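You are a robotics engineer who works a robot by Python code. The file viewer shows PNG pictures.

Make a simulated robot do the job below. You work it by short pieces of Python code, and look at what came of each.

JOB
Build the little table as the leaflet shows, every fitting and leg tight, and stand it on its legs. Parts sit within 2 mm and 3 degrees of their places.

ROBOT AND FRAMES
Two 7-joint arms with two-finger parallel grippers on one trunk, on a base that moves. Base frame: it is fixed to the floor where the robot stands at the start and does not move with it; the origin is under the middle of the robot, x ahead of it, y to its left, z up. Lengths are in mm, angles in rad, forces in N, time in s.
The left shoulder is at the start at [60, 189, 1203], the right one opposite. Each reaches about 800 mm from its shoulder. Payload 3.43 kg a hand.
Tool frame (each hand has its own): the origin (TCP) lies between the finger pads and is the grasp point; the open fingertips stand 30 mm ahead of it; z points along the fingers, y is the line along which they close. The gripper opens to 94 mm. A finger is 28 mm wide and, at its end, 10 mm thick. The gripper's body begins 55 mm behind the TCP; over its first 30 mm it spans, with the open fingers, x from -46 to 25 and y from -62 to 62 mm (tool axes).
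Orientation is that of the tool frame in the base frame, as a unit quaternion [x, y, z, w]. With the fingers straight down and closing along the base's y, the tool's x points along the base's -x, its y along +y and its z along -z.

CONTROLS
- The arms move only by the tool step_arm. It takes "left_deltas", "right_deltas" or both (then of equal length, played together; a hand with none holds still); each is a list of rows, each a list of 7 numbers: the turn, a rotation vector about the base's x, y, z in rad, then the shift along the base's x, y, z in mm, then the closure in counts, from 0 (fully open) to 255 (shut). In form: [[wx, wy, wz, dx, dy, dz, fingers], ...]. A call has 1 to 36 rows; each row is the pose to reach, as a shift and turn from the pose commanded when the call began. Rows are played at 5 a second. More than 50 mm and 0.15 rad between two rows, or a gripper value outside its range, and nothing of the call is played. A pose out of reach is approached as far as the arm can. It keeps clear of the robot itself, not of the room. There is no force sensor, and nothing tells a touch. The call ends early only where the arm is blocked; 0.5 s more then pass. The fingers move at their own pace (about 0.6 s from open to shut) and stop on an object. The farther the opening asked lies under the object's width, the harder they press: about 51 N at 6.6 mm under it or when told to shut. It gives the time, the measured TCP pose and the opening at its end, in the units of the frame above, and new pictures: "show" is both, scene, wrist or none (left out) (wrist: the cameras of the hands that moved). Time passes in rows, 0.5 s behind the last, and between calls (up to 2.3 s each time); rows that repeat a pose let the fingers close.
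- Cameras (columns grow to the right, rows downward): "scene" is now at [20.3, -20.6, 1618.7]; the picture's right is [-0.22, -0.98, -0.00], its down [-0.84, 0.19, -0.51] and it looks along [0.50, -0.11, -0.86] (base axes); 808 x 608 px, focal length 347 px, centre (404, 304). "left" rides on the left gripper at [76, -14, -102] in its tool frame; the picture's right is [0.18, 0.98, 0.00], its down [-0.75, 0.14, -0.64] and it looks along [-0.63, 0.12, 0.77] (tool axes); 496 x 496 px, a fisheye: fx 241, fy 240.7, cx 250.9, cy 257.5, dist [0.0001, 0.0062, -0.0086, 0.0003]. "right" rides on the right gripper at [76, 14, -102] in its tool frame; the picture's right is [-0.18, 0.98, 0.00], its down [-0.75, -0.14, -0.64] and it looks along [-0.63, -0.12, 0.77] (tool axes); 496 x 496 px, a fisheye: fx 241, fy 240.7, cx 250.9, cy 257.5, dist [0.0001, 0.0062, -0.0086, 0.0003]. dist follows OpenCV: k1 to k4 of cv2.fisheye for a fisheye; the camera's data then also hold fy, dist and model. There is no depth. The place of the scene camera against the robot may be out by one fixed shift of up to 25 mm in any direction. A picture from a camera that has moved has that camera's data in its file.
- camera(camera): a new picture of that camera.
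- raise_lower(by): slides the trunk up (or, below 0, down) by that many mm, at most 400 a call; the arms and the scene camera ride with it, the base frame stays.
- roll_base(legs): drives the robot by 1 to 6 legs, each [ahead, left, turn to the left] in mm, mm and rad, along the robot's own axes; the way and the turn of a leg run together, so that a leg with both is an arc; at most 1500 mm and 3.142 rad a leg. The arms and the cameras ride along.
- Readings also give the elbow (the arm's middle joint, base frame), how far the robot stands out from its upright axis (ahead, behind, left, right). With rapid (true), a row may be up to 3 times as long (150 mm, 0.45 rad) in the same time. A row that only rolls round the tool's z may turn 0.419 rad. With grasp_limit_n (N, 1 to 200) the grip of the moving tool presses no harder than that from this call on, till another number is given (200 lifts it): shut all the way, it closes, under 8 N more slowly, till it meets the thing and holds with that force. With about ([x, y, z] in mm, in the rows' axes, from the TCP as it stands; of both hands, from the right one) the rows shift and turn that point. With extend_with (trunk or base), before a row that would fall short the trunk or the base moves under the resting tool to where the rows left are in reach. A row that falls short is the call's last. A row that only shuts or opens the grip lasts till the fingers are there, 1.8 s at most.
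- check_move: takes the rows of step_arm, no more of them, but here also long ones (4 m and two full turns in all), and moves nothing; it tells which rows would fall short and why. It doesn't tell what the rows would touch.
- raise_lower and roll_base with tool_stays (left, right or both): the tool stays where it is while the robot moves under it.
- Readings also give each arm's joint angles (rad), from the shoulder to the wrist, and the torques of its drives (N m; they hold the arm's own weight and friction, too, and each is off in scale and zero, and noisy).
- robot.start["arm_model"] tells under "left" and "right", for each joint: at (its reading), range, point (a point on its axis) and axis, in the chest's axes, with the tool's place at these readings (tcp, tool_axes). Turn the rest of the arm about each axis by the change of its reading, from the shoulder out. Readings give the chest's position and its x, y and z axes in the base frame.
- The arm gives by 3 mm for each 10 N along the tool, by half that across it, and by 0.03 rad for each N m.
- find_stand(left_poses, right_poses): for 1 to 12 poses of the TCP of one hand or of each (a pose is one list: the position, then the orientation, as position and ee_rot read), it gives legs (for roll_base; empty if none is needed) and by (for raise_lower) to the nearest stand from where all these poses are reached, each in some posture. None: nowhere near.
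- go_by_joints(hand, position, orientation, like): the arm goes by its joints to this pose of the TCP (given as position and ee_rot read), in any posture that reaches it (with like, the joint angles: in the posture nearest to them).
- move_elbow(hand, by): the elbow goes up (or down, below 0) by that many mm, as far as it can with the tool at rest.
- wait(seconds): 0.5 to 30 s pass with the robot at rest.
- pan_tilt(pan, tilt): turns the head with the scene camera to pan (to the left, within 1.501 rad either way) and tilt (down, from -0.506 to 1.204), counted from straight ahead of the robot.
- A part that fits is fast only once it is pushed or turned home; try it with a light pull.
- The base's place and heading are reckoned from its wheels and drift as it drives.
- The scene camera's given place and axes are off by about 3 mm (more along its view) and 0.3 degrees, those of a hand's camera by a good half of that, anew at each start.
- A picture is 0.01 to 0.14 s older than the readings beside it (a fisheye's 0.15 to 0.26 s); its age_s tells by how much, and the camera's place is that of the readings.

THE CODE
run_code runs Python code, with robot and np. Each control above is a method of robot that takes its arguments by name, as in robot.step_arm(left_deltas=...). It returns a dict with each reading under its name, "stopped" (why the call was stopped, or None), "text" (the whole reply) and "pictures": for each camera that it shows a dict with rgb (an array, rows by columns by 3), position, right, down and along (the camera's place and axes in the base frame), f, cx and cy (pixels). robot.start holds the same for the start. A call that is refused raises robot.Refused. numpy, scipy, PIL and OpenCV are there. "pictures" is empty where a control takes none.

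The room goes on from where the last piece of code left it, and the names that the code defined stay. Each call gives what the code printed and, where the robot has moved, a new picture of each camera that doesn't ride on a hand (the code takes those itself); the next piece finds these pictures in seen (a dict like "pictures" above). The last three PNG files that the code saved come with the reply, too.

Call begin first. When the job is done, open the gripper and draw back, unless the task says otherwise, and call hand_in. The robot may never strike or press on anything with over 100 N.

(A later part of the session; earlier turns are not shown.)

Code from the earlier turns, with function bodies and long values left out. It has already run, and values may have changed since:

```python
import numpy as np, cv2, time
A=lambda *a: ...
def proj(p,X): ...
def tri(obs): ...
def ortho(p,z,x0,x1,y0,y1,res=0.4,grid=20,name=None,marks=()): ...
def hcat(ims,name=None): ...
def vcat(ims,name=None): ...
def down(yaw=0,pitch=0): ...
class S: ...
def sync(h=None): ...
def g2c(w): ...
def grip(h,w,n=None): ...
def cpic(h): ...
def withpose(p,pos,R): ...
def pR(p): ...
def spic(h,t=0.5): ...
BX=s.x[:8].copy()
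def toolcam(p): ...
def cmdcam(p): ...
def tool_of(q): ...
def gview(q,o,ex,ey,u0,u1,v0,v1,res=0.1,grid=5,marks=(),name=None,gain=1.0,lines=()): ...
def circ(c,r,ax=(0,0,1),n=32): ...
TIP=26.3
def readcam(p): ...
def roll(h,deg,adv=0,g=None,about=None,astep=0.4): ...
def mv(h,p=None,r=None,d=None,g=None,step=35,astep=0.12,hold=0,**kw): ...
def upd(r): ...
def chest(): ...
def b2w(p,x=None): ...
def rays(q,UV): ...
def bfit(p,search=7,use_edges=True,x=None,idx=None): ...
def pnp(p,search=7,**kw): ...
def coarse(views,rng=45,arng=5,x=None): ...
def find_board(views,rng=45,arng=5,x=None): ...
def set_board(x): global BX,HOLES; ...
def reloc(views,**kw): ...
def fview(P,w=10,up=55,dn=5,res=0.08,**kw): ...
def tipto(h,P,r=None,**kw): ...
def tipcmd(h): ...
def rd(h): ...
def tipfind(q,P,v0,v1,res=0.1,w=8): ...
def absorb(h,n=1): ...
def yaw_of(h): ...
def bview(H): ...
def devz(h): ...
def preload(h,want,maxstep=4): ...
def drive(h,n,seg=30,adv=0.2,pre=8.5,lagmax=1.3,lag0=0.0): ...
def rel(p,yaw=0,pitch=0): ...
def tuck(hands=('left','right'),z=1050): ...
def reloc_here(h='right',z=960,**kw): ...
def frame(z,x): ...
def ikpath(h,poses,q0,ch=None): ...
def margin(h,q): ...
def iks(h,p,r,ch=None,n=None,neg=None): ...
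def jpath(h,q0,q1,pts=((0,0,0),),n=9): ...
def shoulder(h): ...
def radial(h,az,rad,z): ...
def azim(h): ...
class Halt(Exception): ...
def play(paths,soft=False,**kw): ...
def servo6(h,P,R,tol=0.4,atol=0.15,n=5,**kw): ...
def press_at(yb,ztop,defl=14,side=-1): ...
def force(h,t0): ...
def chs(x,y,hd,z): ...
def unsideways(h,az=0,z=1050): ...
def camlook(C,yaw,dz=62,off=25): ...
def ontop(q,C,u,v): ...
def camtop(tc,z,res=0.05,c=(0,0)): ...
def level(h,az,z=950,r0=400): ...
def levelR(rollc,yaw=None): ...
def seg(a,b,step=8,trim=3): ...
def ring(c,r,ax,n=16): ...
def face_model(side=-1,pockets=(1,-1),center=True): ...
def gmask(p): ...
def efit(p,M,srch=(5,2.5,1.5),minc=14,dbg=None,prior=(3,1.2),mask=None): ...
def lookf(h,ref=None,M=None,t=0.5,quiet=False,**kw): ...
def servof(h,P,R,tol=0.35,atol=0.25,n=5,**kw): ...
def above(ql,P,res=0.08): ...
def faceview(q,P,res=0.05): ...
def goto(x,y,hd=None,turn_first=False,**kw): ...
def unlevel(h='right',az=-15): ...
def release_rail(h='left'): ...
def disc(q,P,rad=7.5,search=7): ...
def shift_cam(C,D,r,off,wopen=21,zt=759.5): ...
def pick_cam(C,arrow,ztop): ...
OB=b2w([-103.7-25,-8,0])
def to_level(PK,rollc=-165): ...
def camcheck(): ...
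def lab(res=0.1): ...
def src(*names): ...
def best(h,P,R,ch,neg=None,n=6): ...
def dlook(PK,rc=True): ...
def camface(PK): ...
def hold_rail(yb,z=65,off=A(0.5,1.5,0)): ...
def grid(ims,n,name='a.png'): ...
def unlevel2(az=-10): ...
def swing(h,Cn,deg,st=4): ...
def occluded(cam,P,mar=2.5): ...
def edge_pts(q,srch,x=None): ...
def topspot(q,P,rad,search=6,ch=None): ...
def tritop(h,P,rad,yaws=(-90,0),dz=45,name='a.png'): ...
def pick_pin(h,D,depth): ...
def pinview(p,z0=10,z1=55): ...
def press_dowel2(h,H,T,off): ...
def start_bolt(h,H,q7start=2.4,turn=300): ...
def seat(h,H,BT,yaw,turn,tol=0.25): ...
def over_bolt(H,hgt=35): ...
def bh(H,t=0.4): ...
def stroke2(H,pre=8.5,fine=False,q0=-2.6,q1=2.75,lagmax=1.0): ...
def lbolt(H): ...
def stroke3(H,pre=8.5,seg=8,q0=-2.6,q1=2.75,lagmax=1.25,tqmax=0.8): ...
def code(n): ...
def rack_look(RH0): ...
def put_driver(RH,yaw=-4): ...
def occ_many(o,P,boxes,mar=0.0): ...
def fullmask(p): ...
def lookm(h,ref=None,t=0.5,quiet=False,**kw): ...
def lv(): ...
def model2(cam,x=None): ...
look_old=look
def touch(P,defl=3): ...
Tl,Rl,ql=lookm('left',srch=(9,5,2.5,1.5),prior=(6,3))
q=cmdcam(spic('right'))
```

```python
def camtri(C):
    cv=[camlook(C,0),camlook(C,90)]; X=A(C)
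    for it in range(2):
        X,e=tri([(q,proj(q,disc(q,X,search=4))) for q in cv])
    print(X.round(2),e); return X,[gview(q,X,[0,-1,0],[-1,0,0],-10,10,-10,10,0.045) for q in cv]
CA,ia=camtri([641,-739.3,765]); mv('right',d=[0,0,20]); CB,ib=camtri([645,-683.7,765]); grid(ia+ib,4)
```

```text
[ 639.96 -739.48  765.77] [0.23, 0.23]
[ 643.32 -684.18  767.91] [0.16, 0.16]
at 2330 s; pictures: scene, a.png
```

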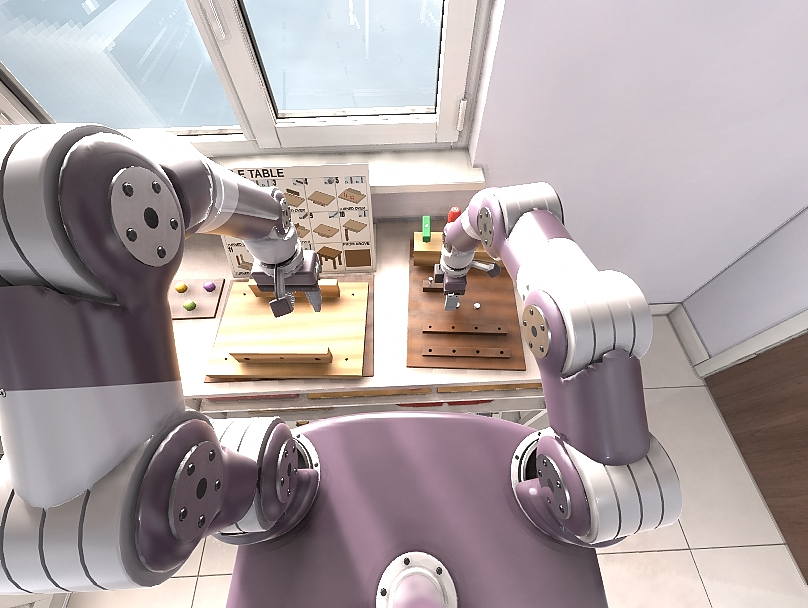

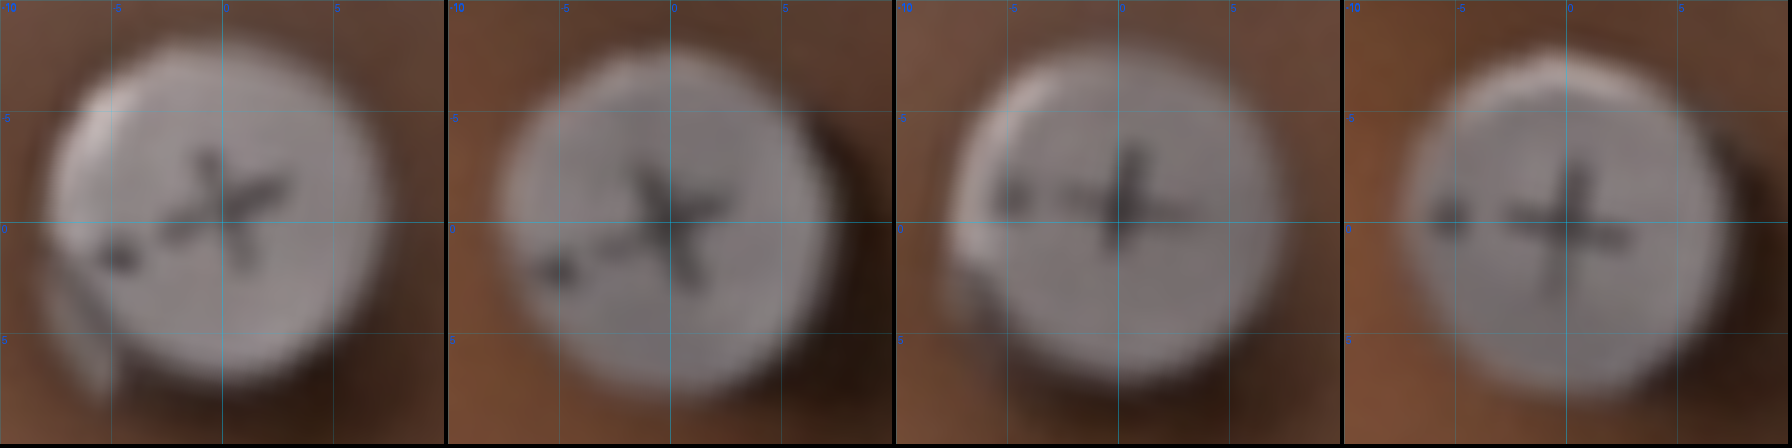

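```python
pick_cam(CA,114,766.5)
mv('right',d=[0,0,120]); mv('right',r=down(0,0),astep=0.3); tuck()
goto(60,-500); goto(-21,-69,-36.5)
vs=reloc_here('left',980); print(S.w)
```

```text
corr [ 1.1  -1.45  0.  ]
dev(tool) [-0.8 -0.   0.7] tq7 0.09 lag -0.0 q7 -1.72
w 12.4 12.4
base [  60.08  -500.035   -0.011] chest [-40.7, -479.1, 1178.6]
base [-19.47  -71.416  -0.68 ] chest [-30.6, -44.6, 1177.7]
coarse [ 1.36  1.   -8.    0.25]
[[ 0.85 -0.05  0.89 -0.41  3.   60.  ]
 [-0.04  0.78  2.66 -0.26  1.   40.  ]]
drift [ 1.4  -7.63  1.77 -0.08] base [-21.17  -64.563  -0.653]
{'left': 40.2, 'right': 12.4}
at 2355 s; pictures: scene, a.png
```

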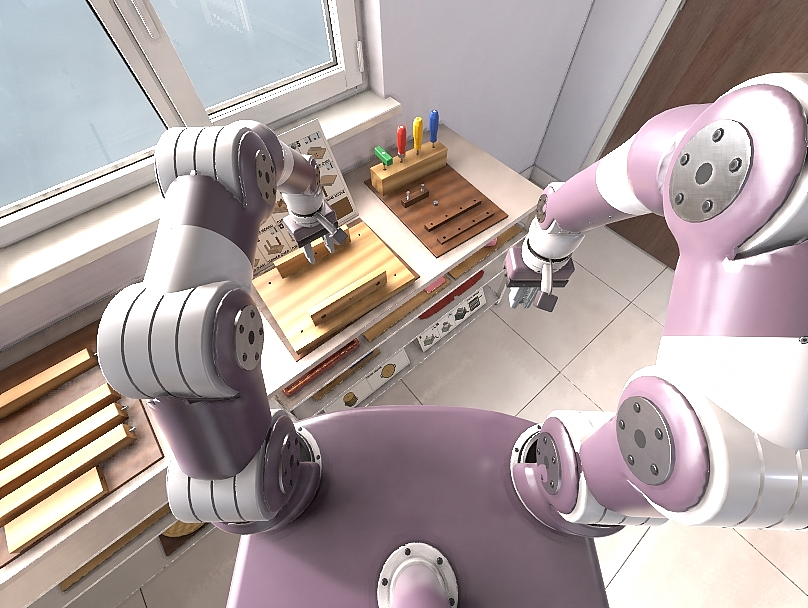

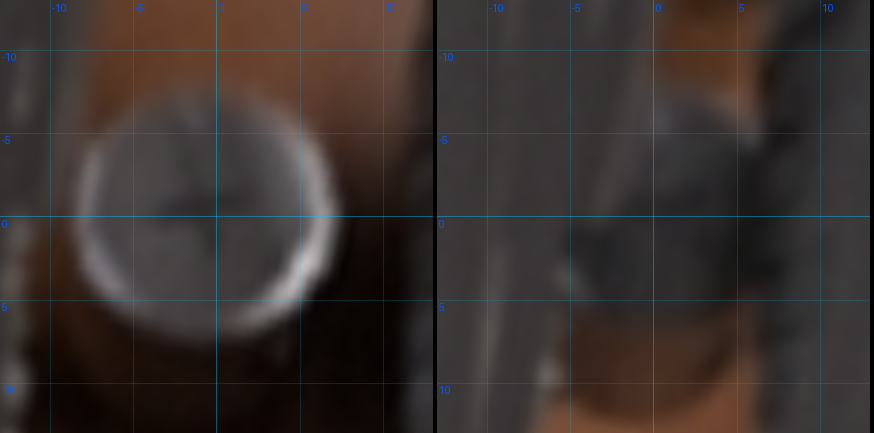

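```python
def cam_side(PK,yb):
    global OB
    OB=b2w([-103.7-25,yb+77,0])
    mv('left',OB+A(0,0,160),down(BX[3],0),g=g2c(0)); mv('left',r=down(BX[3]+90,0),astep=0.3); mv('left',OB+A(0,0,50),step=15); lookm('left',OB)
    level('right',-15,930,330); mv('right',[340,-256,900],levelR(0)); roll('right',-90,astep=0.3)
    mv('right',PK+A(-105,0,40),levelR(-90)); mv('right',PK+A(-66,0,38),step=15)
    upd(robot.wait(seconds=0.5)); Tl,Rl,ql=lookm('left',OB,t=0,quiet=True); Tr,Rr,qr=lookm('right',PK,t=0)
    gview(ql,Tr,S.cr['right'].apply([1,0,0]),-S.cr['right'].apply([0,0,1]),-22,22,-42,-10,0.05).save('a.png'); print(ql['position']-Tr)
upd(robot.raise_lower(by=1135-chest()[0][2])); sync()
PK=b2w([-103.7,-84.66,24.2]); cam_side(PK,-84.66)
```

```text
left n 49 55 res 0.13 rel [ 1.88 -2.15 52.21] true-cmd [ 1.88 -2.15  2.21] rot [0.33 0.22 0.21] read-cmd [-0.7  1.  -0.5] w 0.1
right [-0.4   0.26  1.44  1.57 -0.   -1.52 -0.  ]
right n 58 91 res 0.32 rel [-63.01   2.84  40.17] true-cmd [2.99 2.84 2.17] rot [-0.51  0.24 -0.91] read-cmd [-1.5  0.4 -3. ] w 12.5
[56.727 -5.418 89.998]
at 2373 s; pictures: scene, a.png
```

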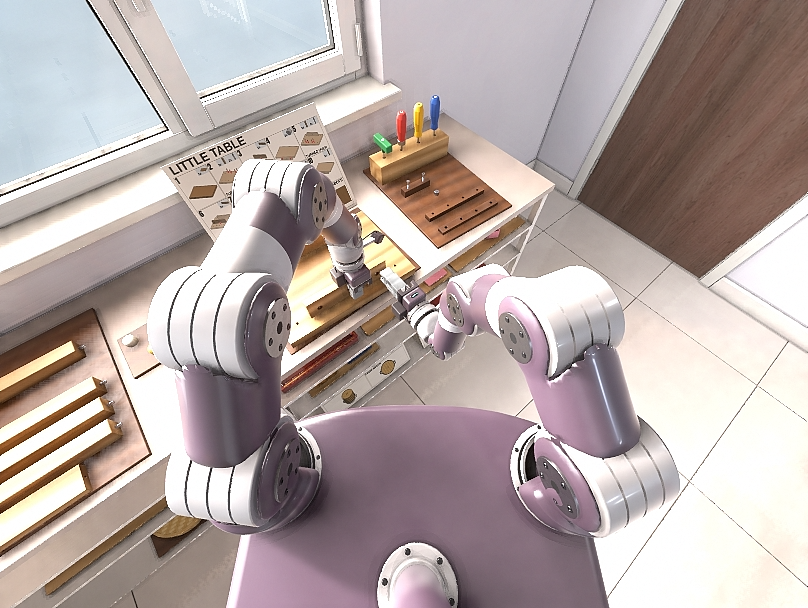

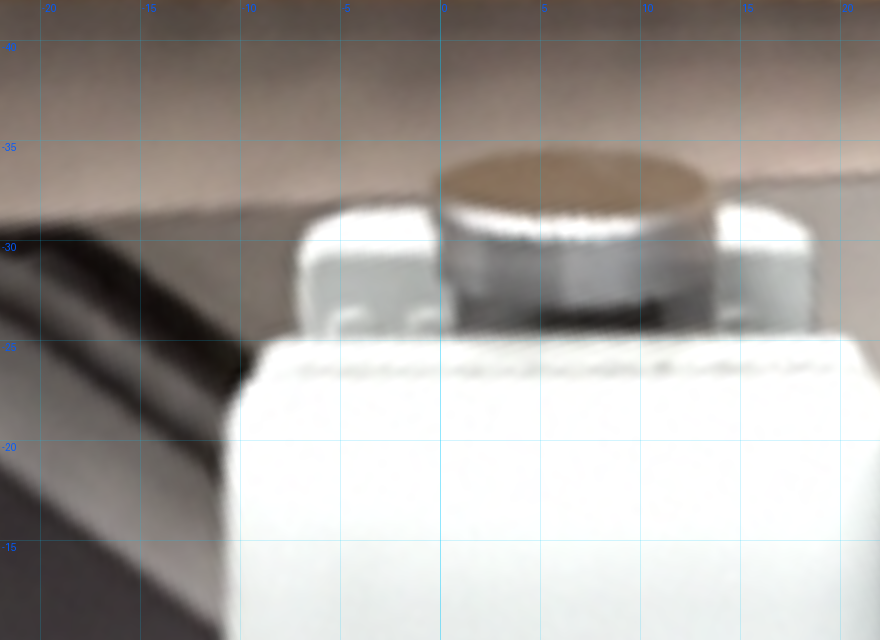

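```python
CC=A(0.9,0,32.0); RI=levelR(-165)
def cam_align(PK):
    roll('right',-75,astep=0.25); mv('right',PK-RI.apply(CC)+A(-32,0,0)-A(2.5,0,2),RI,step=10)
    T,R,q=servof('right',PK-RI.apply(CC)+A(-28,0,0),RI,tol=0.3,dbg='b.png'); e=T+R.apply(CC)-PK; print(e.round(2),(T-S.cp['right']).round(2))
    mv('right',d=[-e[0]-3,0,0],step=6); lab(0.07).save('a.png')
cam_align(PK)
```

```text
servof 5 err [ 1.09 -1.42 -0.32] [ 0.   -0.11  0.63] n 40 64
[-26.9   -1.07  -0.25] [ 1.53 -2.53 -0.19]
dev(tool) [-1.   0.2 -1.2] tq7 0.06 lag 0.1 q7 -2.85 [ 2.6 -1.7 52.4]
at 2384 s; pictures: scene, b.png, a.png
```

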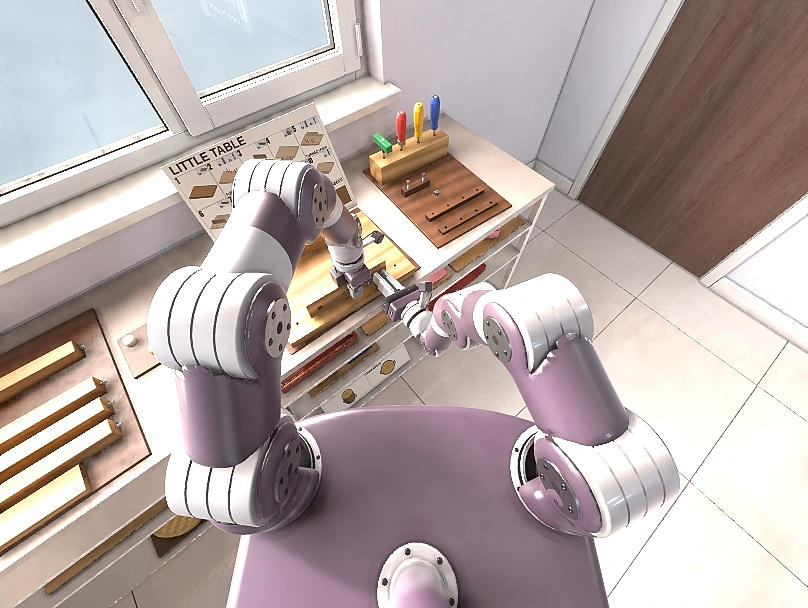

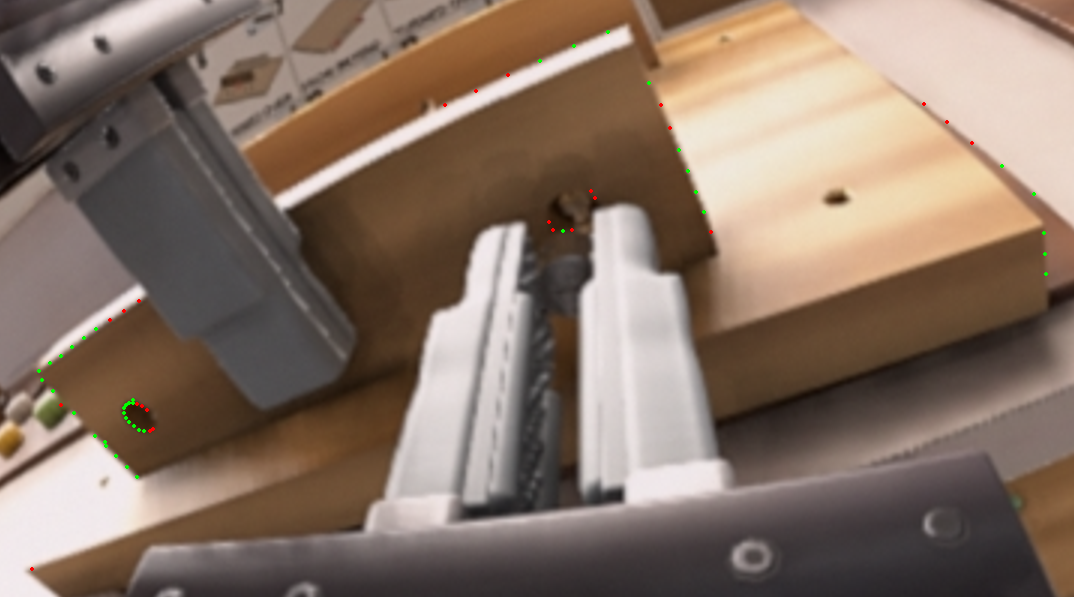

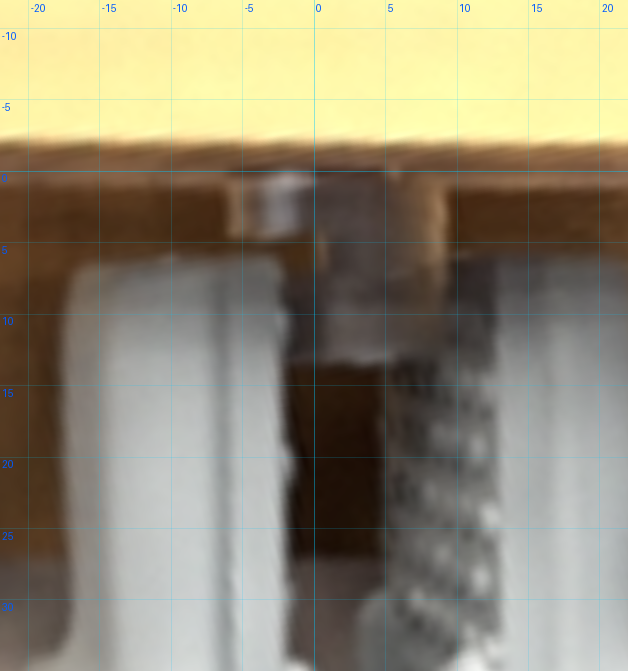

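```python
mv('right',d=[-26,0,0],step=6)
LO={'left':np.zeros(3),'right':np.zeros(3)}
def lookm(h,ref=None,t=0.5,quiet=False,multi=False,**kw):
    p=spic(h,t) if t else cpic(h); q0=cmdcam(p) if np.linalg.norm(p['tcp']-p['cp'])<4.5 else readcam(p)
    M=model2(q0['position']+LO[h]); mk=fullmask(p); best=None; dbg=kw.pop('dbg',None)
    starts=[LO[h]]
    if multi: starts+=[LO[h]+A(s) for s in((0,0,4),(0,0,-4),(0,4,0),(0,-4,0),(4,0,0),(-4,0,0),(3,3,5))]
    for s in starts:
        q=efit(withpose(q0,q0['position']+s,pR(q0)),M,mask=mk,**kw)
        if q is not None and (best is None or q['n']>best['n']): best=q
    q=best
    if q is not None and (multi or dbg):
        q=efit(q,M,mask=mk,srch=(2.5,1.5),dbg=dbg) or q
    if q is None: print('no fit'); q=q0; q['n']=0; q['ne']=0; q['res']=9
    T,R=tool_of(q)
    if multi: LO[h]=q['position']-q0['position']
    if not quiet: print(h,'n',q['n'],q['ne'],'res %.2f'%q['res'],'rel',(T-(0 if ref is None else ref)).round(2),'true-cmd',(T-p['cp']).round(2),'rot',np.degrees((R*p['cr'].inv()).as_rotvec()).round(2),'read-cmd',(p['tcp']-p['cp']).round(1),'w',S.w[h])
    return T,R,q
look=lookm
T,R,q=lookm('right',PK,multi=True,dbg='a.png'); print((T+R.apply(CC)-PK).round(2)); Tl,Rl,ql=lookm('left',OB,multi=True,dbg='b.png')
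```

```text
right n 101 180 res 0.42 rel [-58.7   -1.95   1.08] true-cmd [ 3.83 -3.43  2.08] rot [ 0.27 -0.69  0.31] read-cmd [-1.3  0.1 -1.5] w 12.5
[-26.71  -1.63   2.34]
left n 57 62 res 0.18 rel [ 2.68 -1.78 52.83] true-cmd [ 2.68 -1.78  2.83] rot [0.31 0.43 0.22] read-cmd [ 0.1  0.9 -1. ] w 0.1
at 2386 s; pictures: scene, a.png, b.png
```

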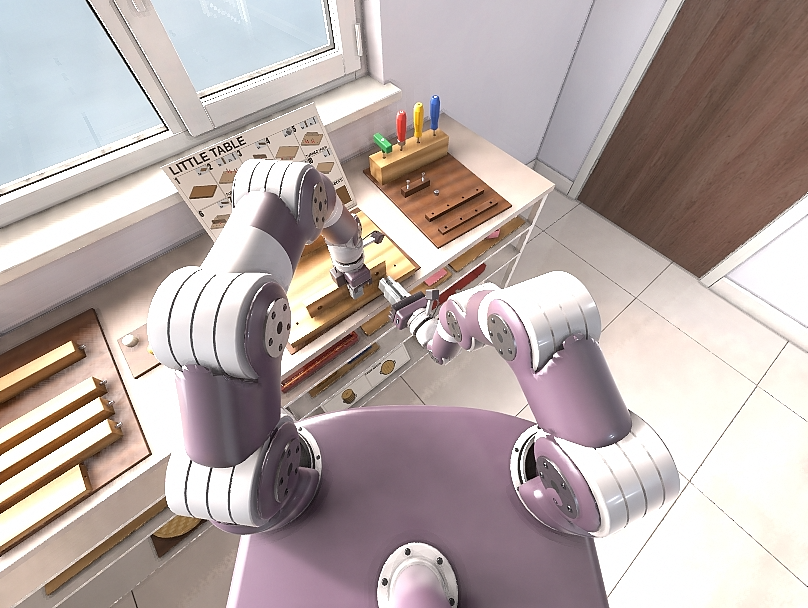

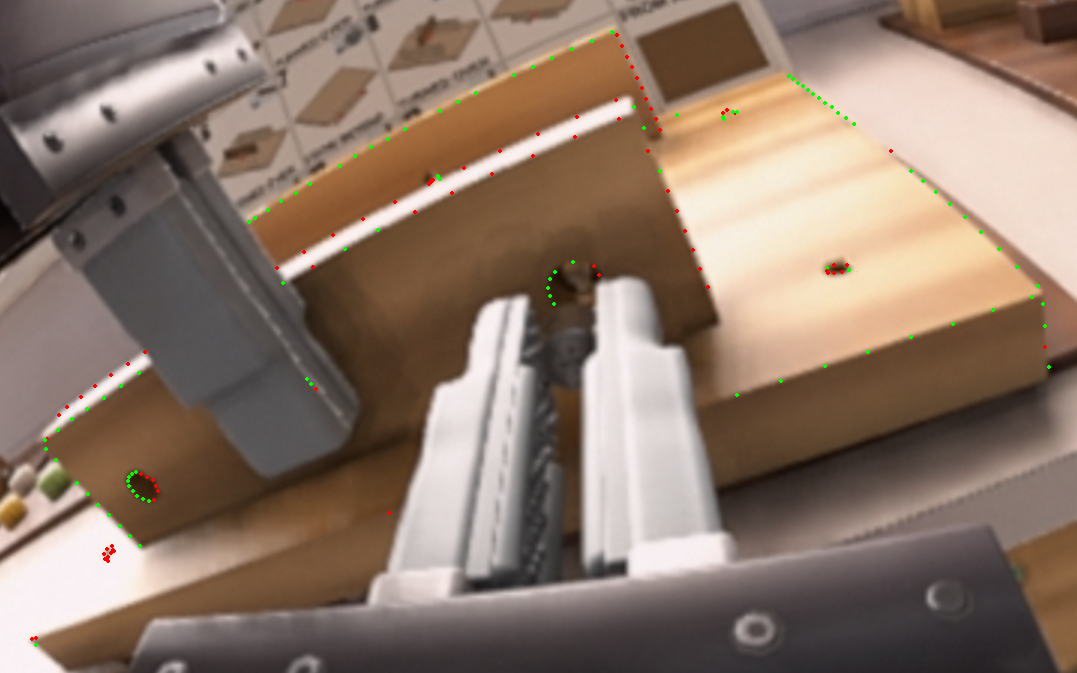

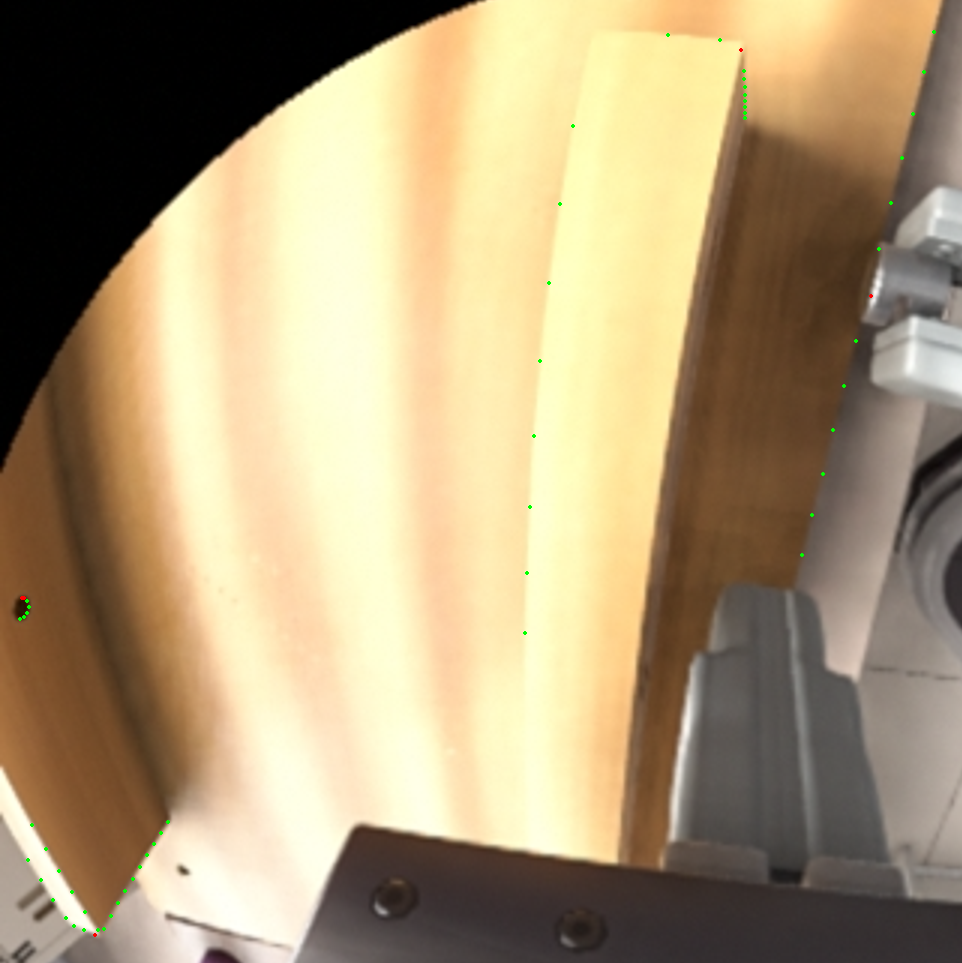

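```python
def lookf(h,ref=None,M=None,t=0.5,quiet=False,**kw):
    p=spic(h,t) if t else cpic(h); q0=cmdcam(p) if np.linalg.norm(p['tcp']-p['cp'])<4.5 else readcam(p); q0=withpose(q0,q0['position']+LO[h],pR(q0))
    kw.setdefault('srch',(3,2,1.5)); q=efit(q0,face_model() if M is None else M,**kw)
    if q is None: print('no fit'); q=q0; q['n']=0; q['ne']=0; q['res']=9
    T,R=tool_of(q)
    if not quiet: print(h,'n',q['n'],q['ne'],'res %.2f'%q['res'],'rel',(T-(0 if ref is None else ref)).round(2),'true-cmd',(T-p['cp']).round(2),'rot',np.degrees((R*p['cr'].inv()).as_rotvec()).round(2),'read-cmd',(p['tcp']-p['cp']).round(1),'w',S.w[h])
    return T,R,q
mv('right',r=RI); T,R,q=lookm('right',PK,multi=True)
T,R,q=servof('right',PK-RI.apply(CC)+A(-28,0,0),RI,tol=0.3,dbg='b.png'); e=T+R.apply(CC)-PK; print(e.round(2),(T-S.cp['right']).round(2))
i0=faceview(q,PK,0.05); mv('right',d=[-e[0]-3.5,0,0],step=6); hcat([lab(0.07),i0],'a.png')
```

```text
right n 96 173 res 0.46 rel [-59.19  -2.04   0.93] true-cmd [ 3.33 -3.52  1.93] rot [ 0.17 -0.76  0.15] read-cmd [-1.6  0.2 -2.3] w 12.5
servof 5 err [-0.38 -0.44  1.28] [ 0.92  0.54 -0.02] n 37 61
[-28.37  -0.46   0.97] [ 2.09 -3.83 -0.29]
dev(tool) [-0.5  1.3 -0.1] tq7 0.09 lag 0.2 q7 -2.84 [ 2.7 -1.7 52.9]
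at 2395 s; pictures: scene, b.png, a.png
```

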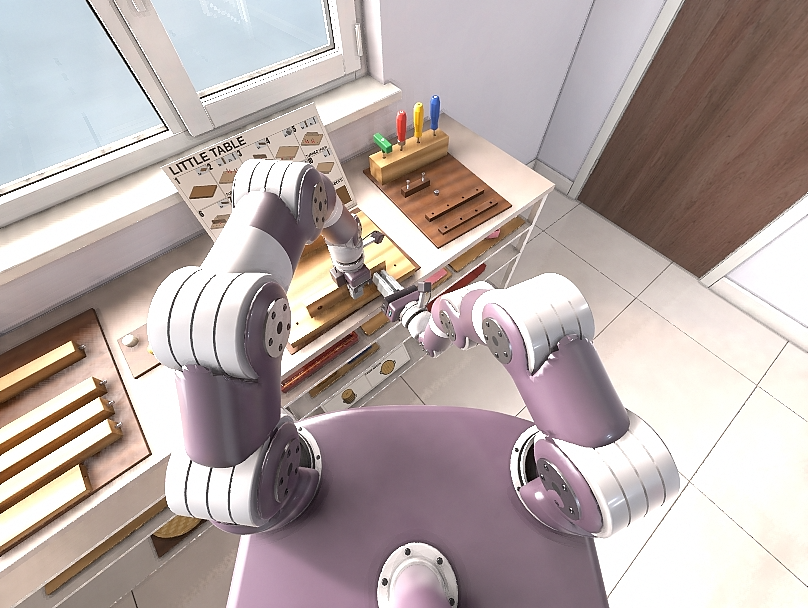

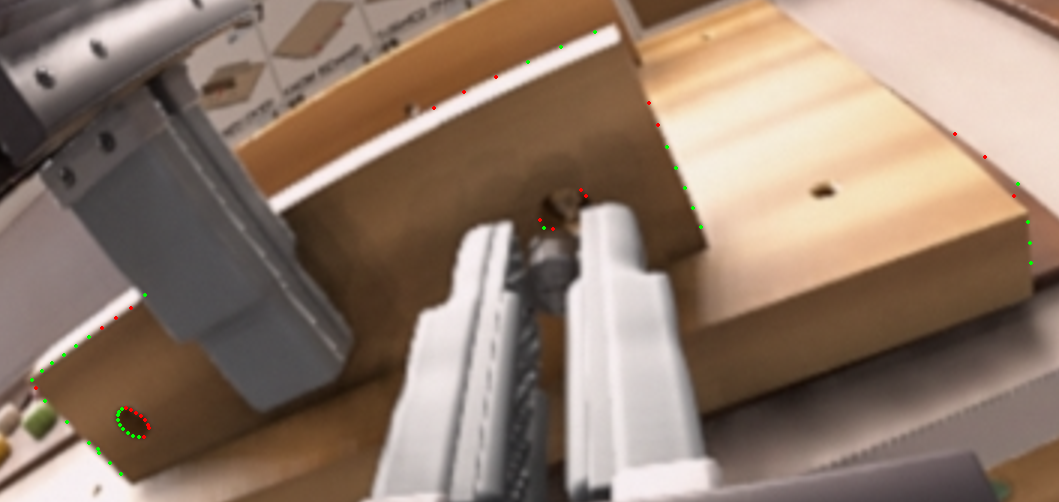

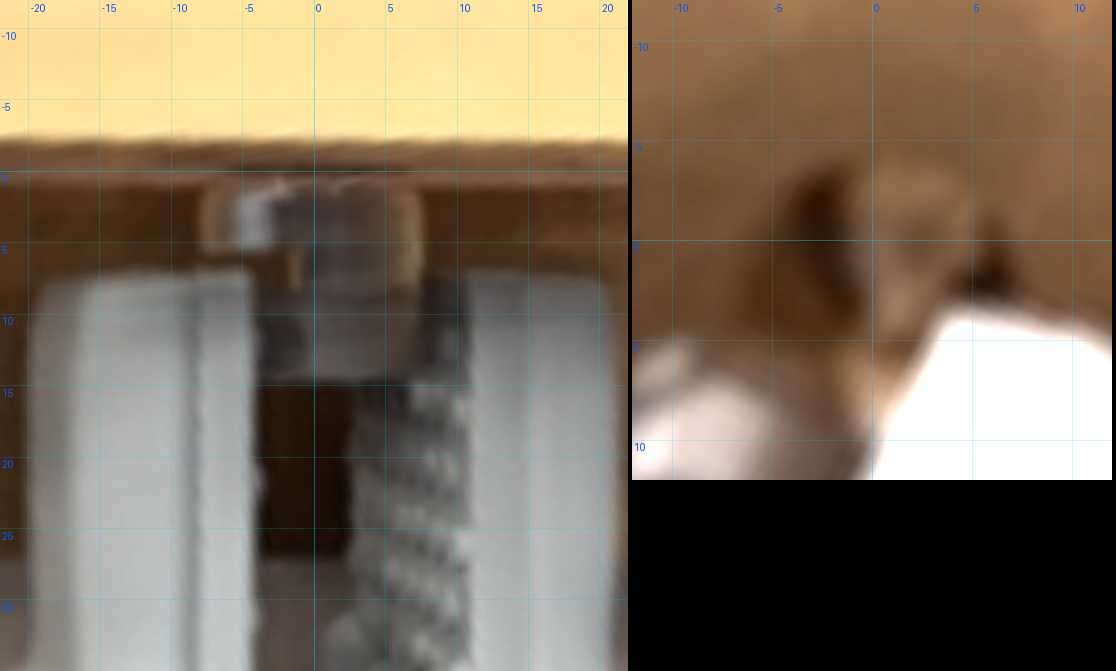

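```python
def direct(back=0):
    if back: mv('right',d=[-back,0,0],step=6)
    upd(robot.wait(seconds=0.5)); Tl,Rl,ql=lookm('left',OB,t=0,quiet=True); i1=gview(ql,PK,[0,-1,0],[-1,0,0],-20,20,-6,48,0.09)
    T,R,q=lookm('right',PK,t=0,multi=True); e=T+R.apply(CC)-PK; print('cam front',e.round(2))
    tc=toolcam(q); Ri=RI.inv(); i2=gview(tc,CC+A(0,0,-e[0]),Ri.apply([0,-1,0]),Ri.apply([0,0,-1]),-12,12,-12,12,0.04,gain=1.6,lines=[circ(CC+A(0,0,-e[0]),7.5,[0,0,1])])
    hcat([i1,i2],'a.png'); return e
mv('right',d=[-12,0,0],step=6); mv('right',S.cp['right']+A(-18,0,-4),RI,step=6); e=direct()
```

```text
right n 90 149 res 0.41 rel [-63.93   3.51  -0.66] true-cmd [ 3.67 -0.25  2.64] rot [ 0.03 -0.55 -0.39] read-cmd [-1.4  0.7 -0.4] w 12.5
cam front [-31.94   2.93   0.51]
at 2397 s; pictures: scene, a.png
```

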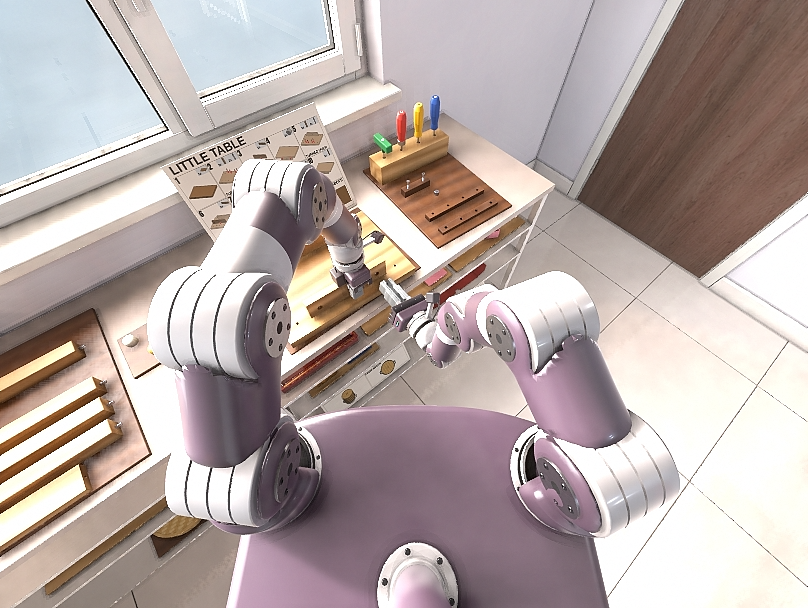

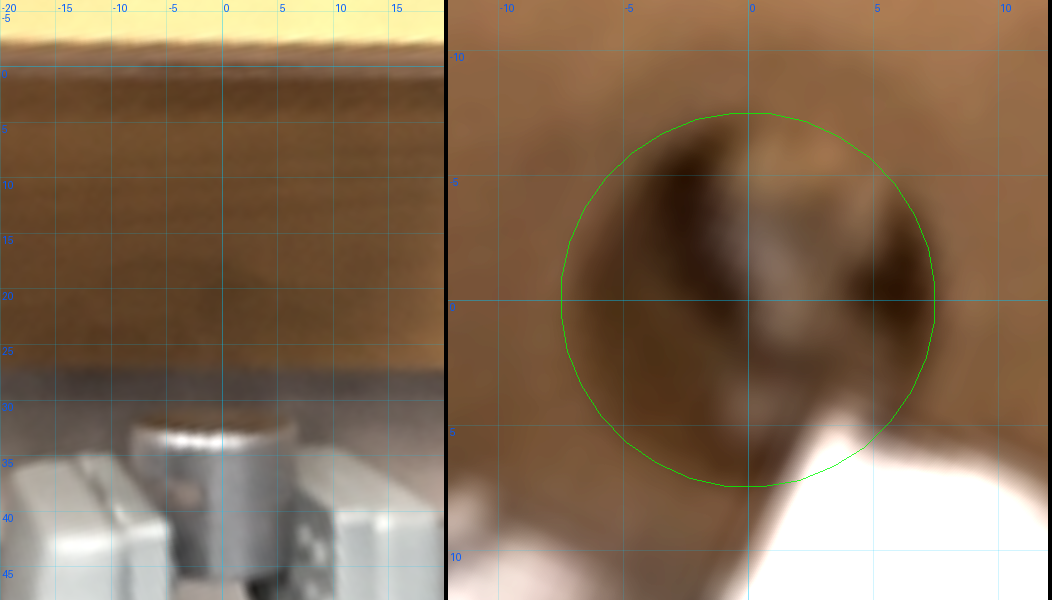

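```python
mv('right',d=[29,-0.6,-0.2],step=6); im1=lab(0.08)
mv('right',d=[6.5,0,0],step=2); im2=lab(0.08); hcat([im1,im2],'a.png')
```

```text
dev(tool) [-1.2  0.5 -0.6] tq7 0.05 lag -0.1 q7 -2.84 [ 2.6 -1.7 52.9]
dev(tool) [-0.   0.2 -0.2] tq7 0.05 lag -0.0 q7 -2.83 [ 2.6 -1.7 52.9]
at 2401 s; pictures: scene, a.png
```

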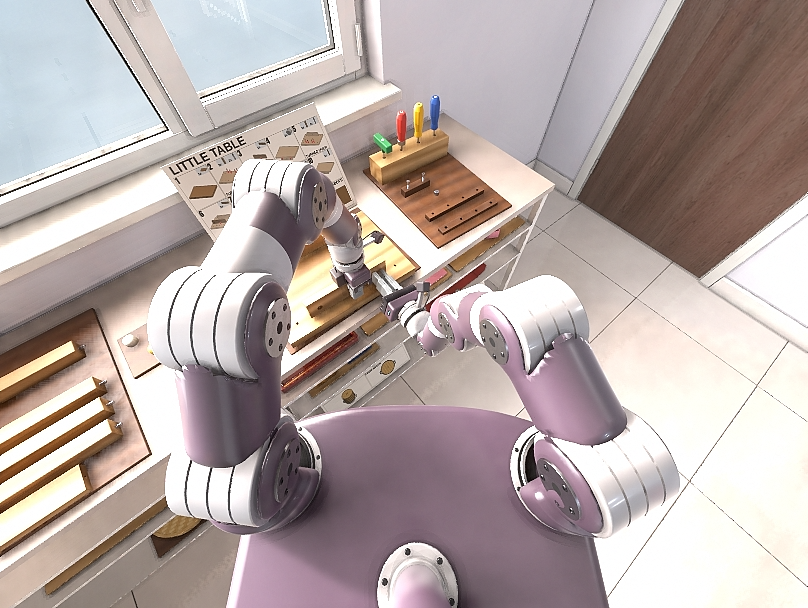

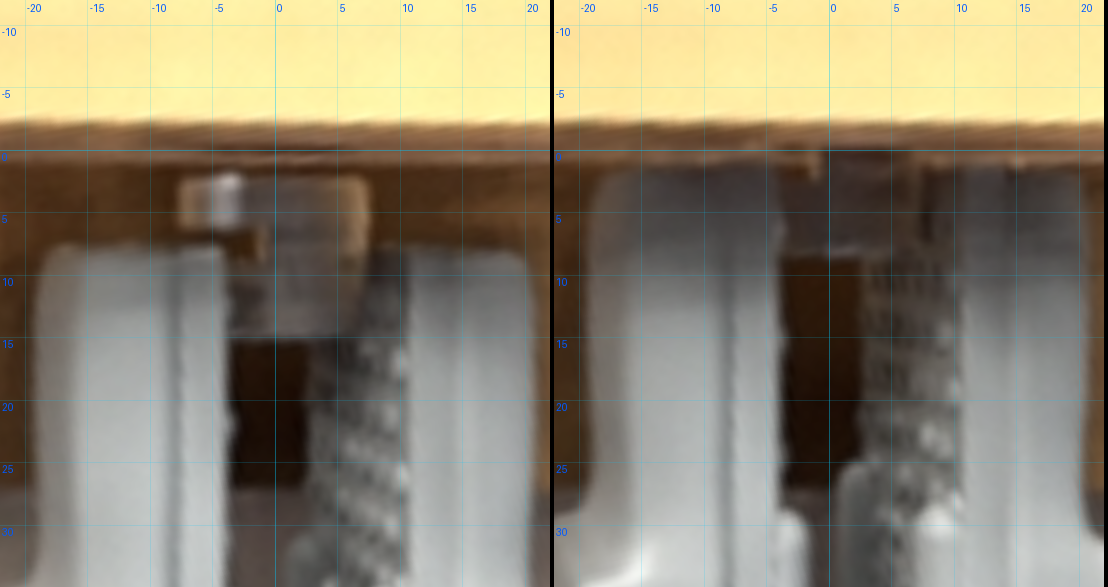

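```python
def cam_home(first=1.5):
    mv('right',d=[first,0,0],step=2); grip('right',19); mv('right',d=[-4.0,0,0],step=4); im0=lab(0.12)
    grip('right',0,20); w=S.w['right']; mv('right',d=[3.8,0,0],step=2); im1=lab(0.12); print('w',w)
    grip('right',24,200); mv('right',d=[-12,0,0],step=6); grip('right',0); mv('right',d=[11.5,0,0],step=2); mv('right',d=[1.5,0,0],step=2); im2=lab(0.12)
    mv('right',d=[-32,0,0],step=8); grip('right',40); im3=lab(0.12); T,R,q=lookm('right',PK,t=0,multi=True)
    hcat([im0,im1,im2,im3,faceview(q,PK+A(-1,0,0),0.06)],'a.png')
cam_home()
```

```text
dev(tool) [-0.3  0.5 -0.9] tq7 0.03 lag -0.1 q7 -2.84 [ 2.6 -1.7 52.7]
dev(tool) [-0.6  0.6 -0.9] tq7 0.07 lag -0.0 q7 -2.83 [ 2.6 -1.4 52.6]
w 13.0
dev(tool) [-0.3  1.6 -3. ] tq7 0.10 lag 0.3 q7 -2.83 [ 2.3 -1.6 52.7]
dev(tool) [-1.9  1.4 -0.9] tq7 0.05 lag 0.3 q7 -2.85 [ 2.5 -1.6 52.6]
right n 103 169 res 0.36 rel [-57.77  -0.68  -1.22] true-cmd [ 4.03 -3.84  2.28] rot [ 0.44 -0.53  0.3 ] read-cmd [-0.9 -0.8 -2.2] w 39.9
at 2412 s; pictures: scene, a.png
```

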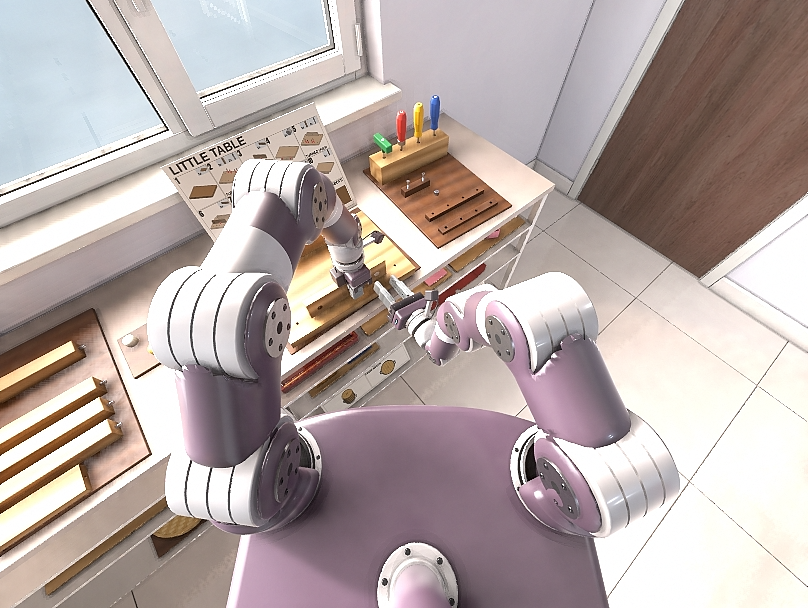

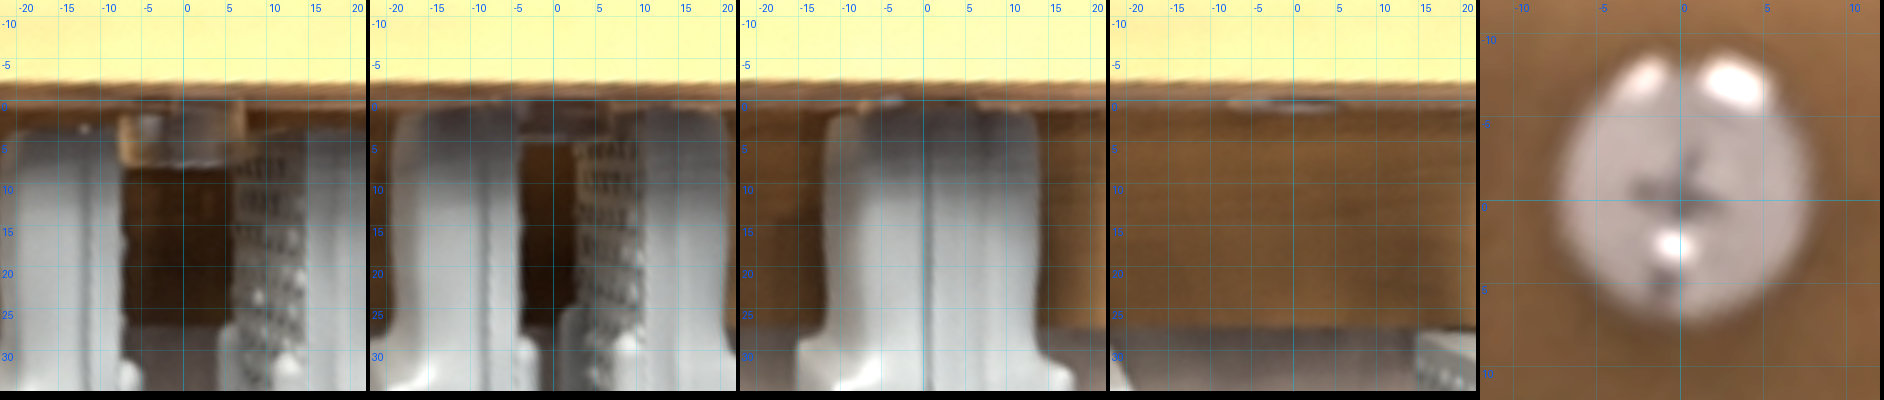

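```python
mv('left',d=[0,0,130],step=25); unlevel('right'); upd(robot.raise_lower(by=1175-chest()[0][2])); sync(); tuck(); LO={'left':np.zeros(3),'right':np.zeros(3)}
goto(60,-500,0); goto(135,-560,0); vs=reloc_here('left',980); tuck(('left',))
mv('right',[640,-690,900],down(0,0),g=g2c(60)); q=cmdcam(spic('right')); c=disc(q,[643.3,-684.2,766.5],search=12); print(c)
CB,ib=camtri(c); grid(ib,4)
```

```text
right [-0.4   0.18  0.6   1.85 -0.    0.52  0.  ]
base [  50.325 -503.662    0.032] chest [-60.2, -486.1, 1180.4]
base [ 138.654 -557.458   -0.012] chest [9.1, -556.0, 1180.6]
coarse [ 1.51  0.   -3.   -0.75]
[[ 1.06 -0.45 -1.53 -0.2   3.   61.  ]
 [ 1.19 -0.89  1.31 -0.12  2.   38.  ]]
drift [ 1.13 -3.67 -0.11 -0.91] base [ 142.407 -560.654    0.004]
[ 642.95 -686.05  766.5 ]
[ 643.21 -685.33  760.41] [0.16, 0.16]
at 2452 s; pictures: scene, a.png
```

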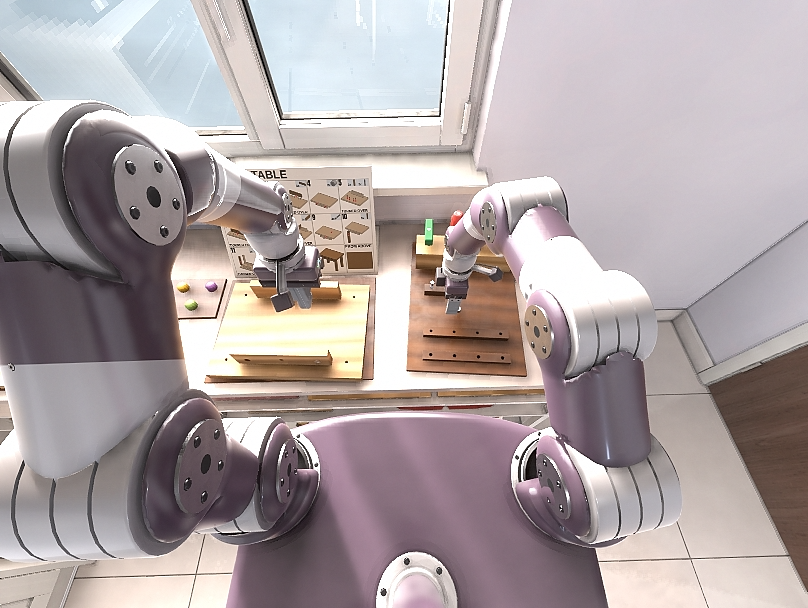

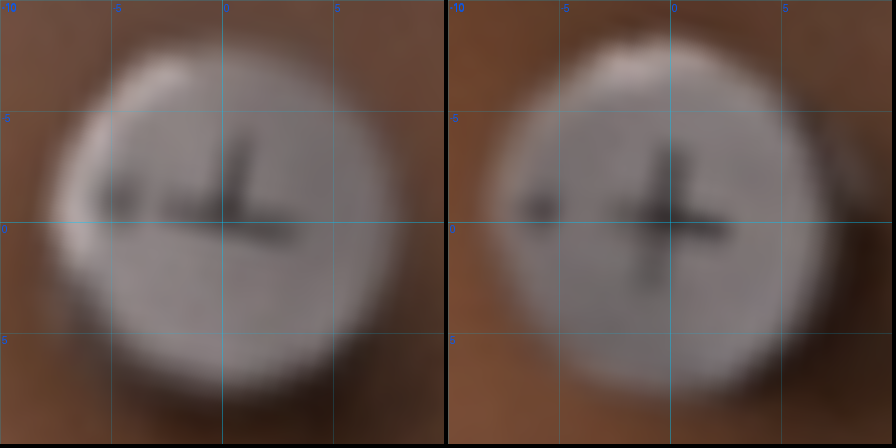

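```python
pick_cam([643,-686],82,767.3)
mv('right',d=[0,0,120]); mv('right',r=down(0,0),astep=0.3); tuck()
goto(60,-500); goto(-30,20,-36.5)
vs=reloc_here('left',980); print(S.w)
upd(robot.raise_lower(by=1135-chest()[0][2])); sync()
import shutil; shutil.copy('a.png','b.png')
PK=b2w([-103.7,84.66,24.2]); cam_side(PK,84.66)
```

```text
corr [-1.6  -2.35  0.  ]
dev(tool) [-0.6 -0.5 -1. ] tq7 0.09 lag 0.0 q7 -1.03
w 12.2 12.1
base [  60.716 -501.781    0.009] chest [-53.8, -483.6, 1179.8]
base [-31.411   9.786  -0.687] chest [-28.2, 37.3, 1179.7]
TEXT: ['left hand out of reach, approached as far as the arm can: row 8 (row 8: joint 3, 6 at its end (1 is at the shoulder); short by 13.0 mm and 0.035 rad)']
left pos [ 529.766 -235.545  988.117] err [-27.494  33.806   8.117] rerr(deg) [-0.3 -0.4 -5.9] w 0.1 q [-0.07  0.94  0.18  1.04  0.    0.97  0.63] tq [ -0.3 -12.4  -7.5  -5.2  -0.1   0.    0. ] t 2474.1
Traceback (most recent call last):
  File "code220", line 4, in <module>
    vs=reloc_here('left',980); print(S.w)
  File "code78", line 14, in reloc_here
    mv(h,P,r); vs.append(spic(h))
    ~~^^^^^^^
  File "code49", line 11, in mv
    return play({h:ps},**kw)
  File "code89", line 6, in play
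    if not ok and not soft: raise Halt('move failed')
                            ^^^^^^^^^^^^^^^^^^^^^^^^^
Halt: move failed
at 2474 s; pictures: scene, a.png
```

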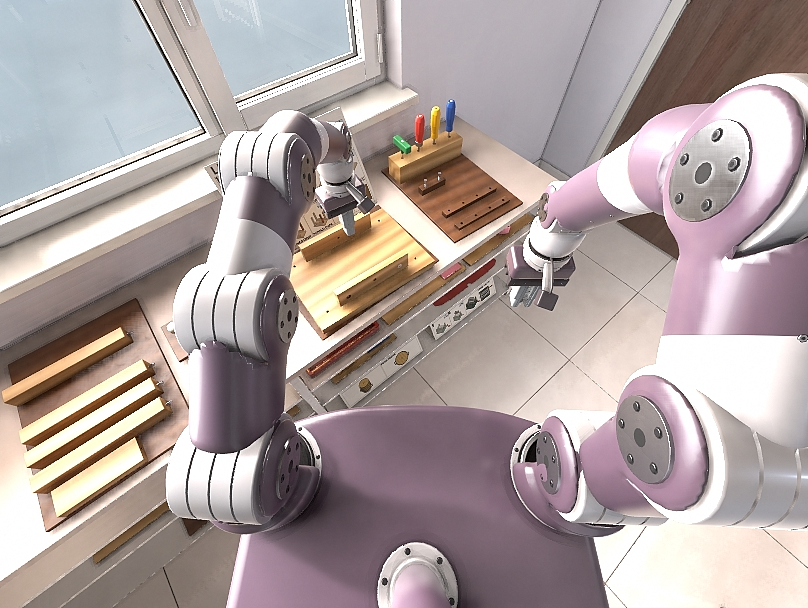

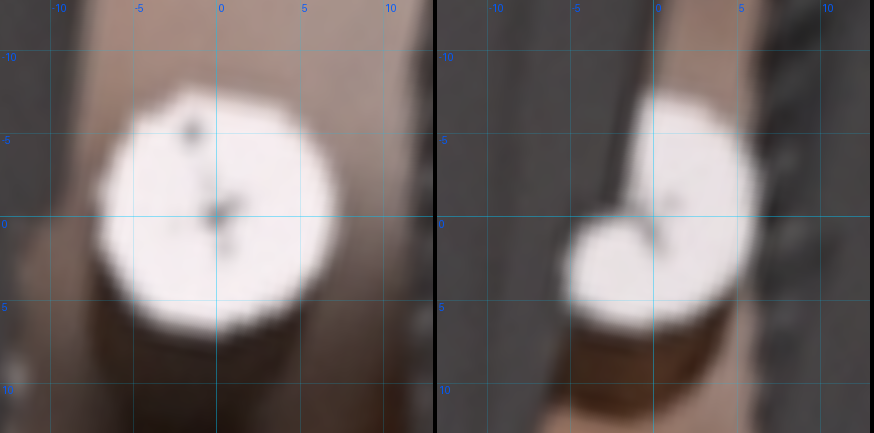

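```python
sync('left')
def reloc2(h,pts,z=950,**kw):
    vs=[]; c=A(BX[0],BX[1],0)
    for dx,dy in pts:
        mv(h,c+A(dx,dy,z),down(0,3)); vs.append(spic(h))
    reloc(vs,**kw); return vs
vs=reloc2('left',[(-70,50),(-90,10)])
upd(robot.raise_lower(by=1135-chest()[0][2])); sync()
PK=b2w([-103.7,84.66,24.2]); cam_side(PK,84.66)
```

```text
coarse [ 1.66  1.   -9.   -0.5 ]
[[ 0.02  0.6  -2.25  0.23  1.   43.  ]
 [ 1.2   0.25 -2.36  0.1   4.   38.  ]]
drift [ 1.61 -8.57 -2.31 -0.33] base [-34.566  14.8    -0.656]
left n 47 57 res 0.14 rel [ 1.71  1.22 49.53] true-cmd [ 1.71  1.22 -0.47] rot [-0.72  0.28 -0.14] read-cmd [1.7 0.4 0.5] w 0.1
right [-0.4   0.29  1.4   1.57  0.01 -1.53  0.  ]
right n 49 61 res 0.24 rel [-62.84   0.03  41.09] true-cmd [3.16 0.03 3.09] rot [ 0.08  0.84 -0.11] read-cmd [ 0.7 -0.2  1. ] w 12.4
[55.013  0.07  86.852]
at 2496 s; pictures: scene, a.png
```

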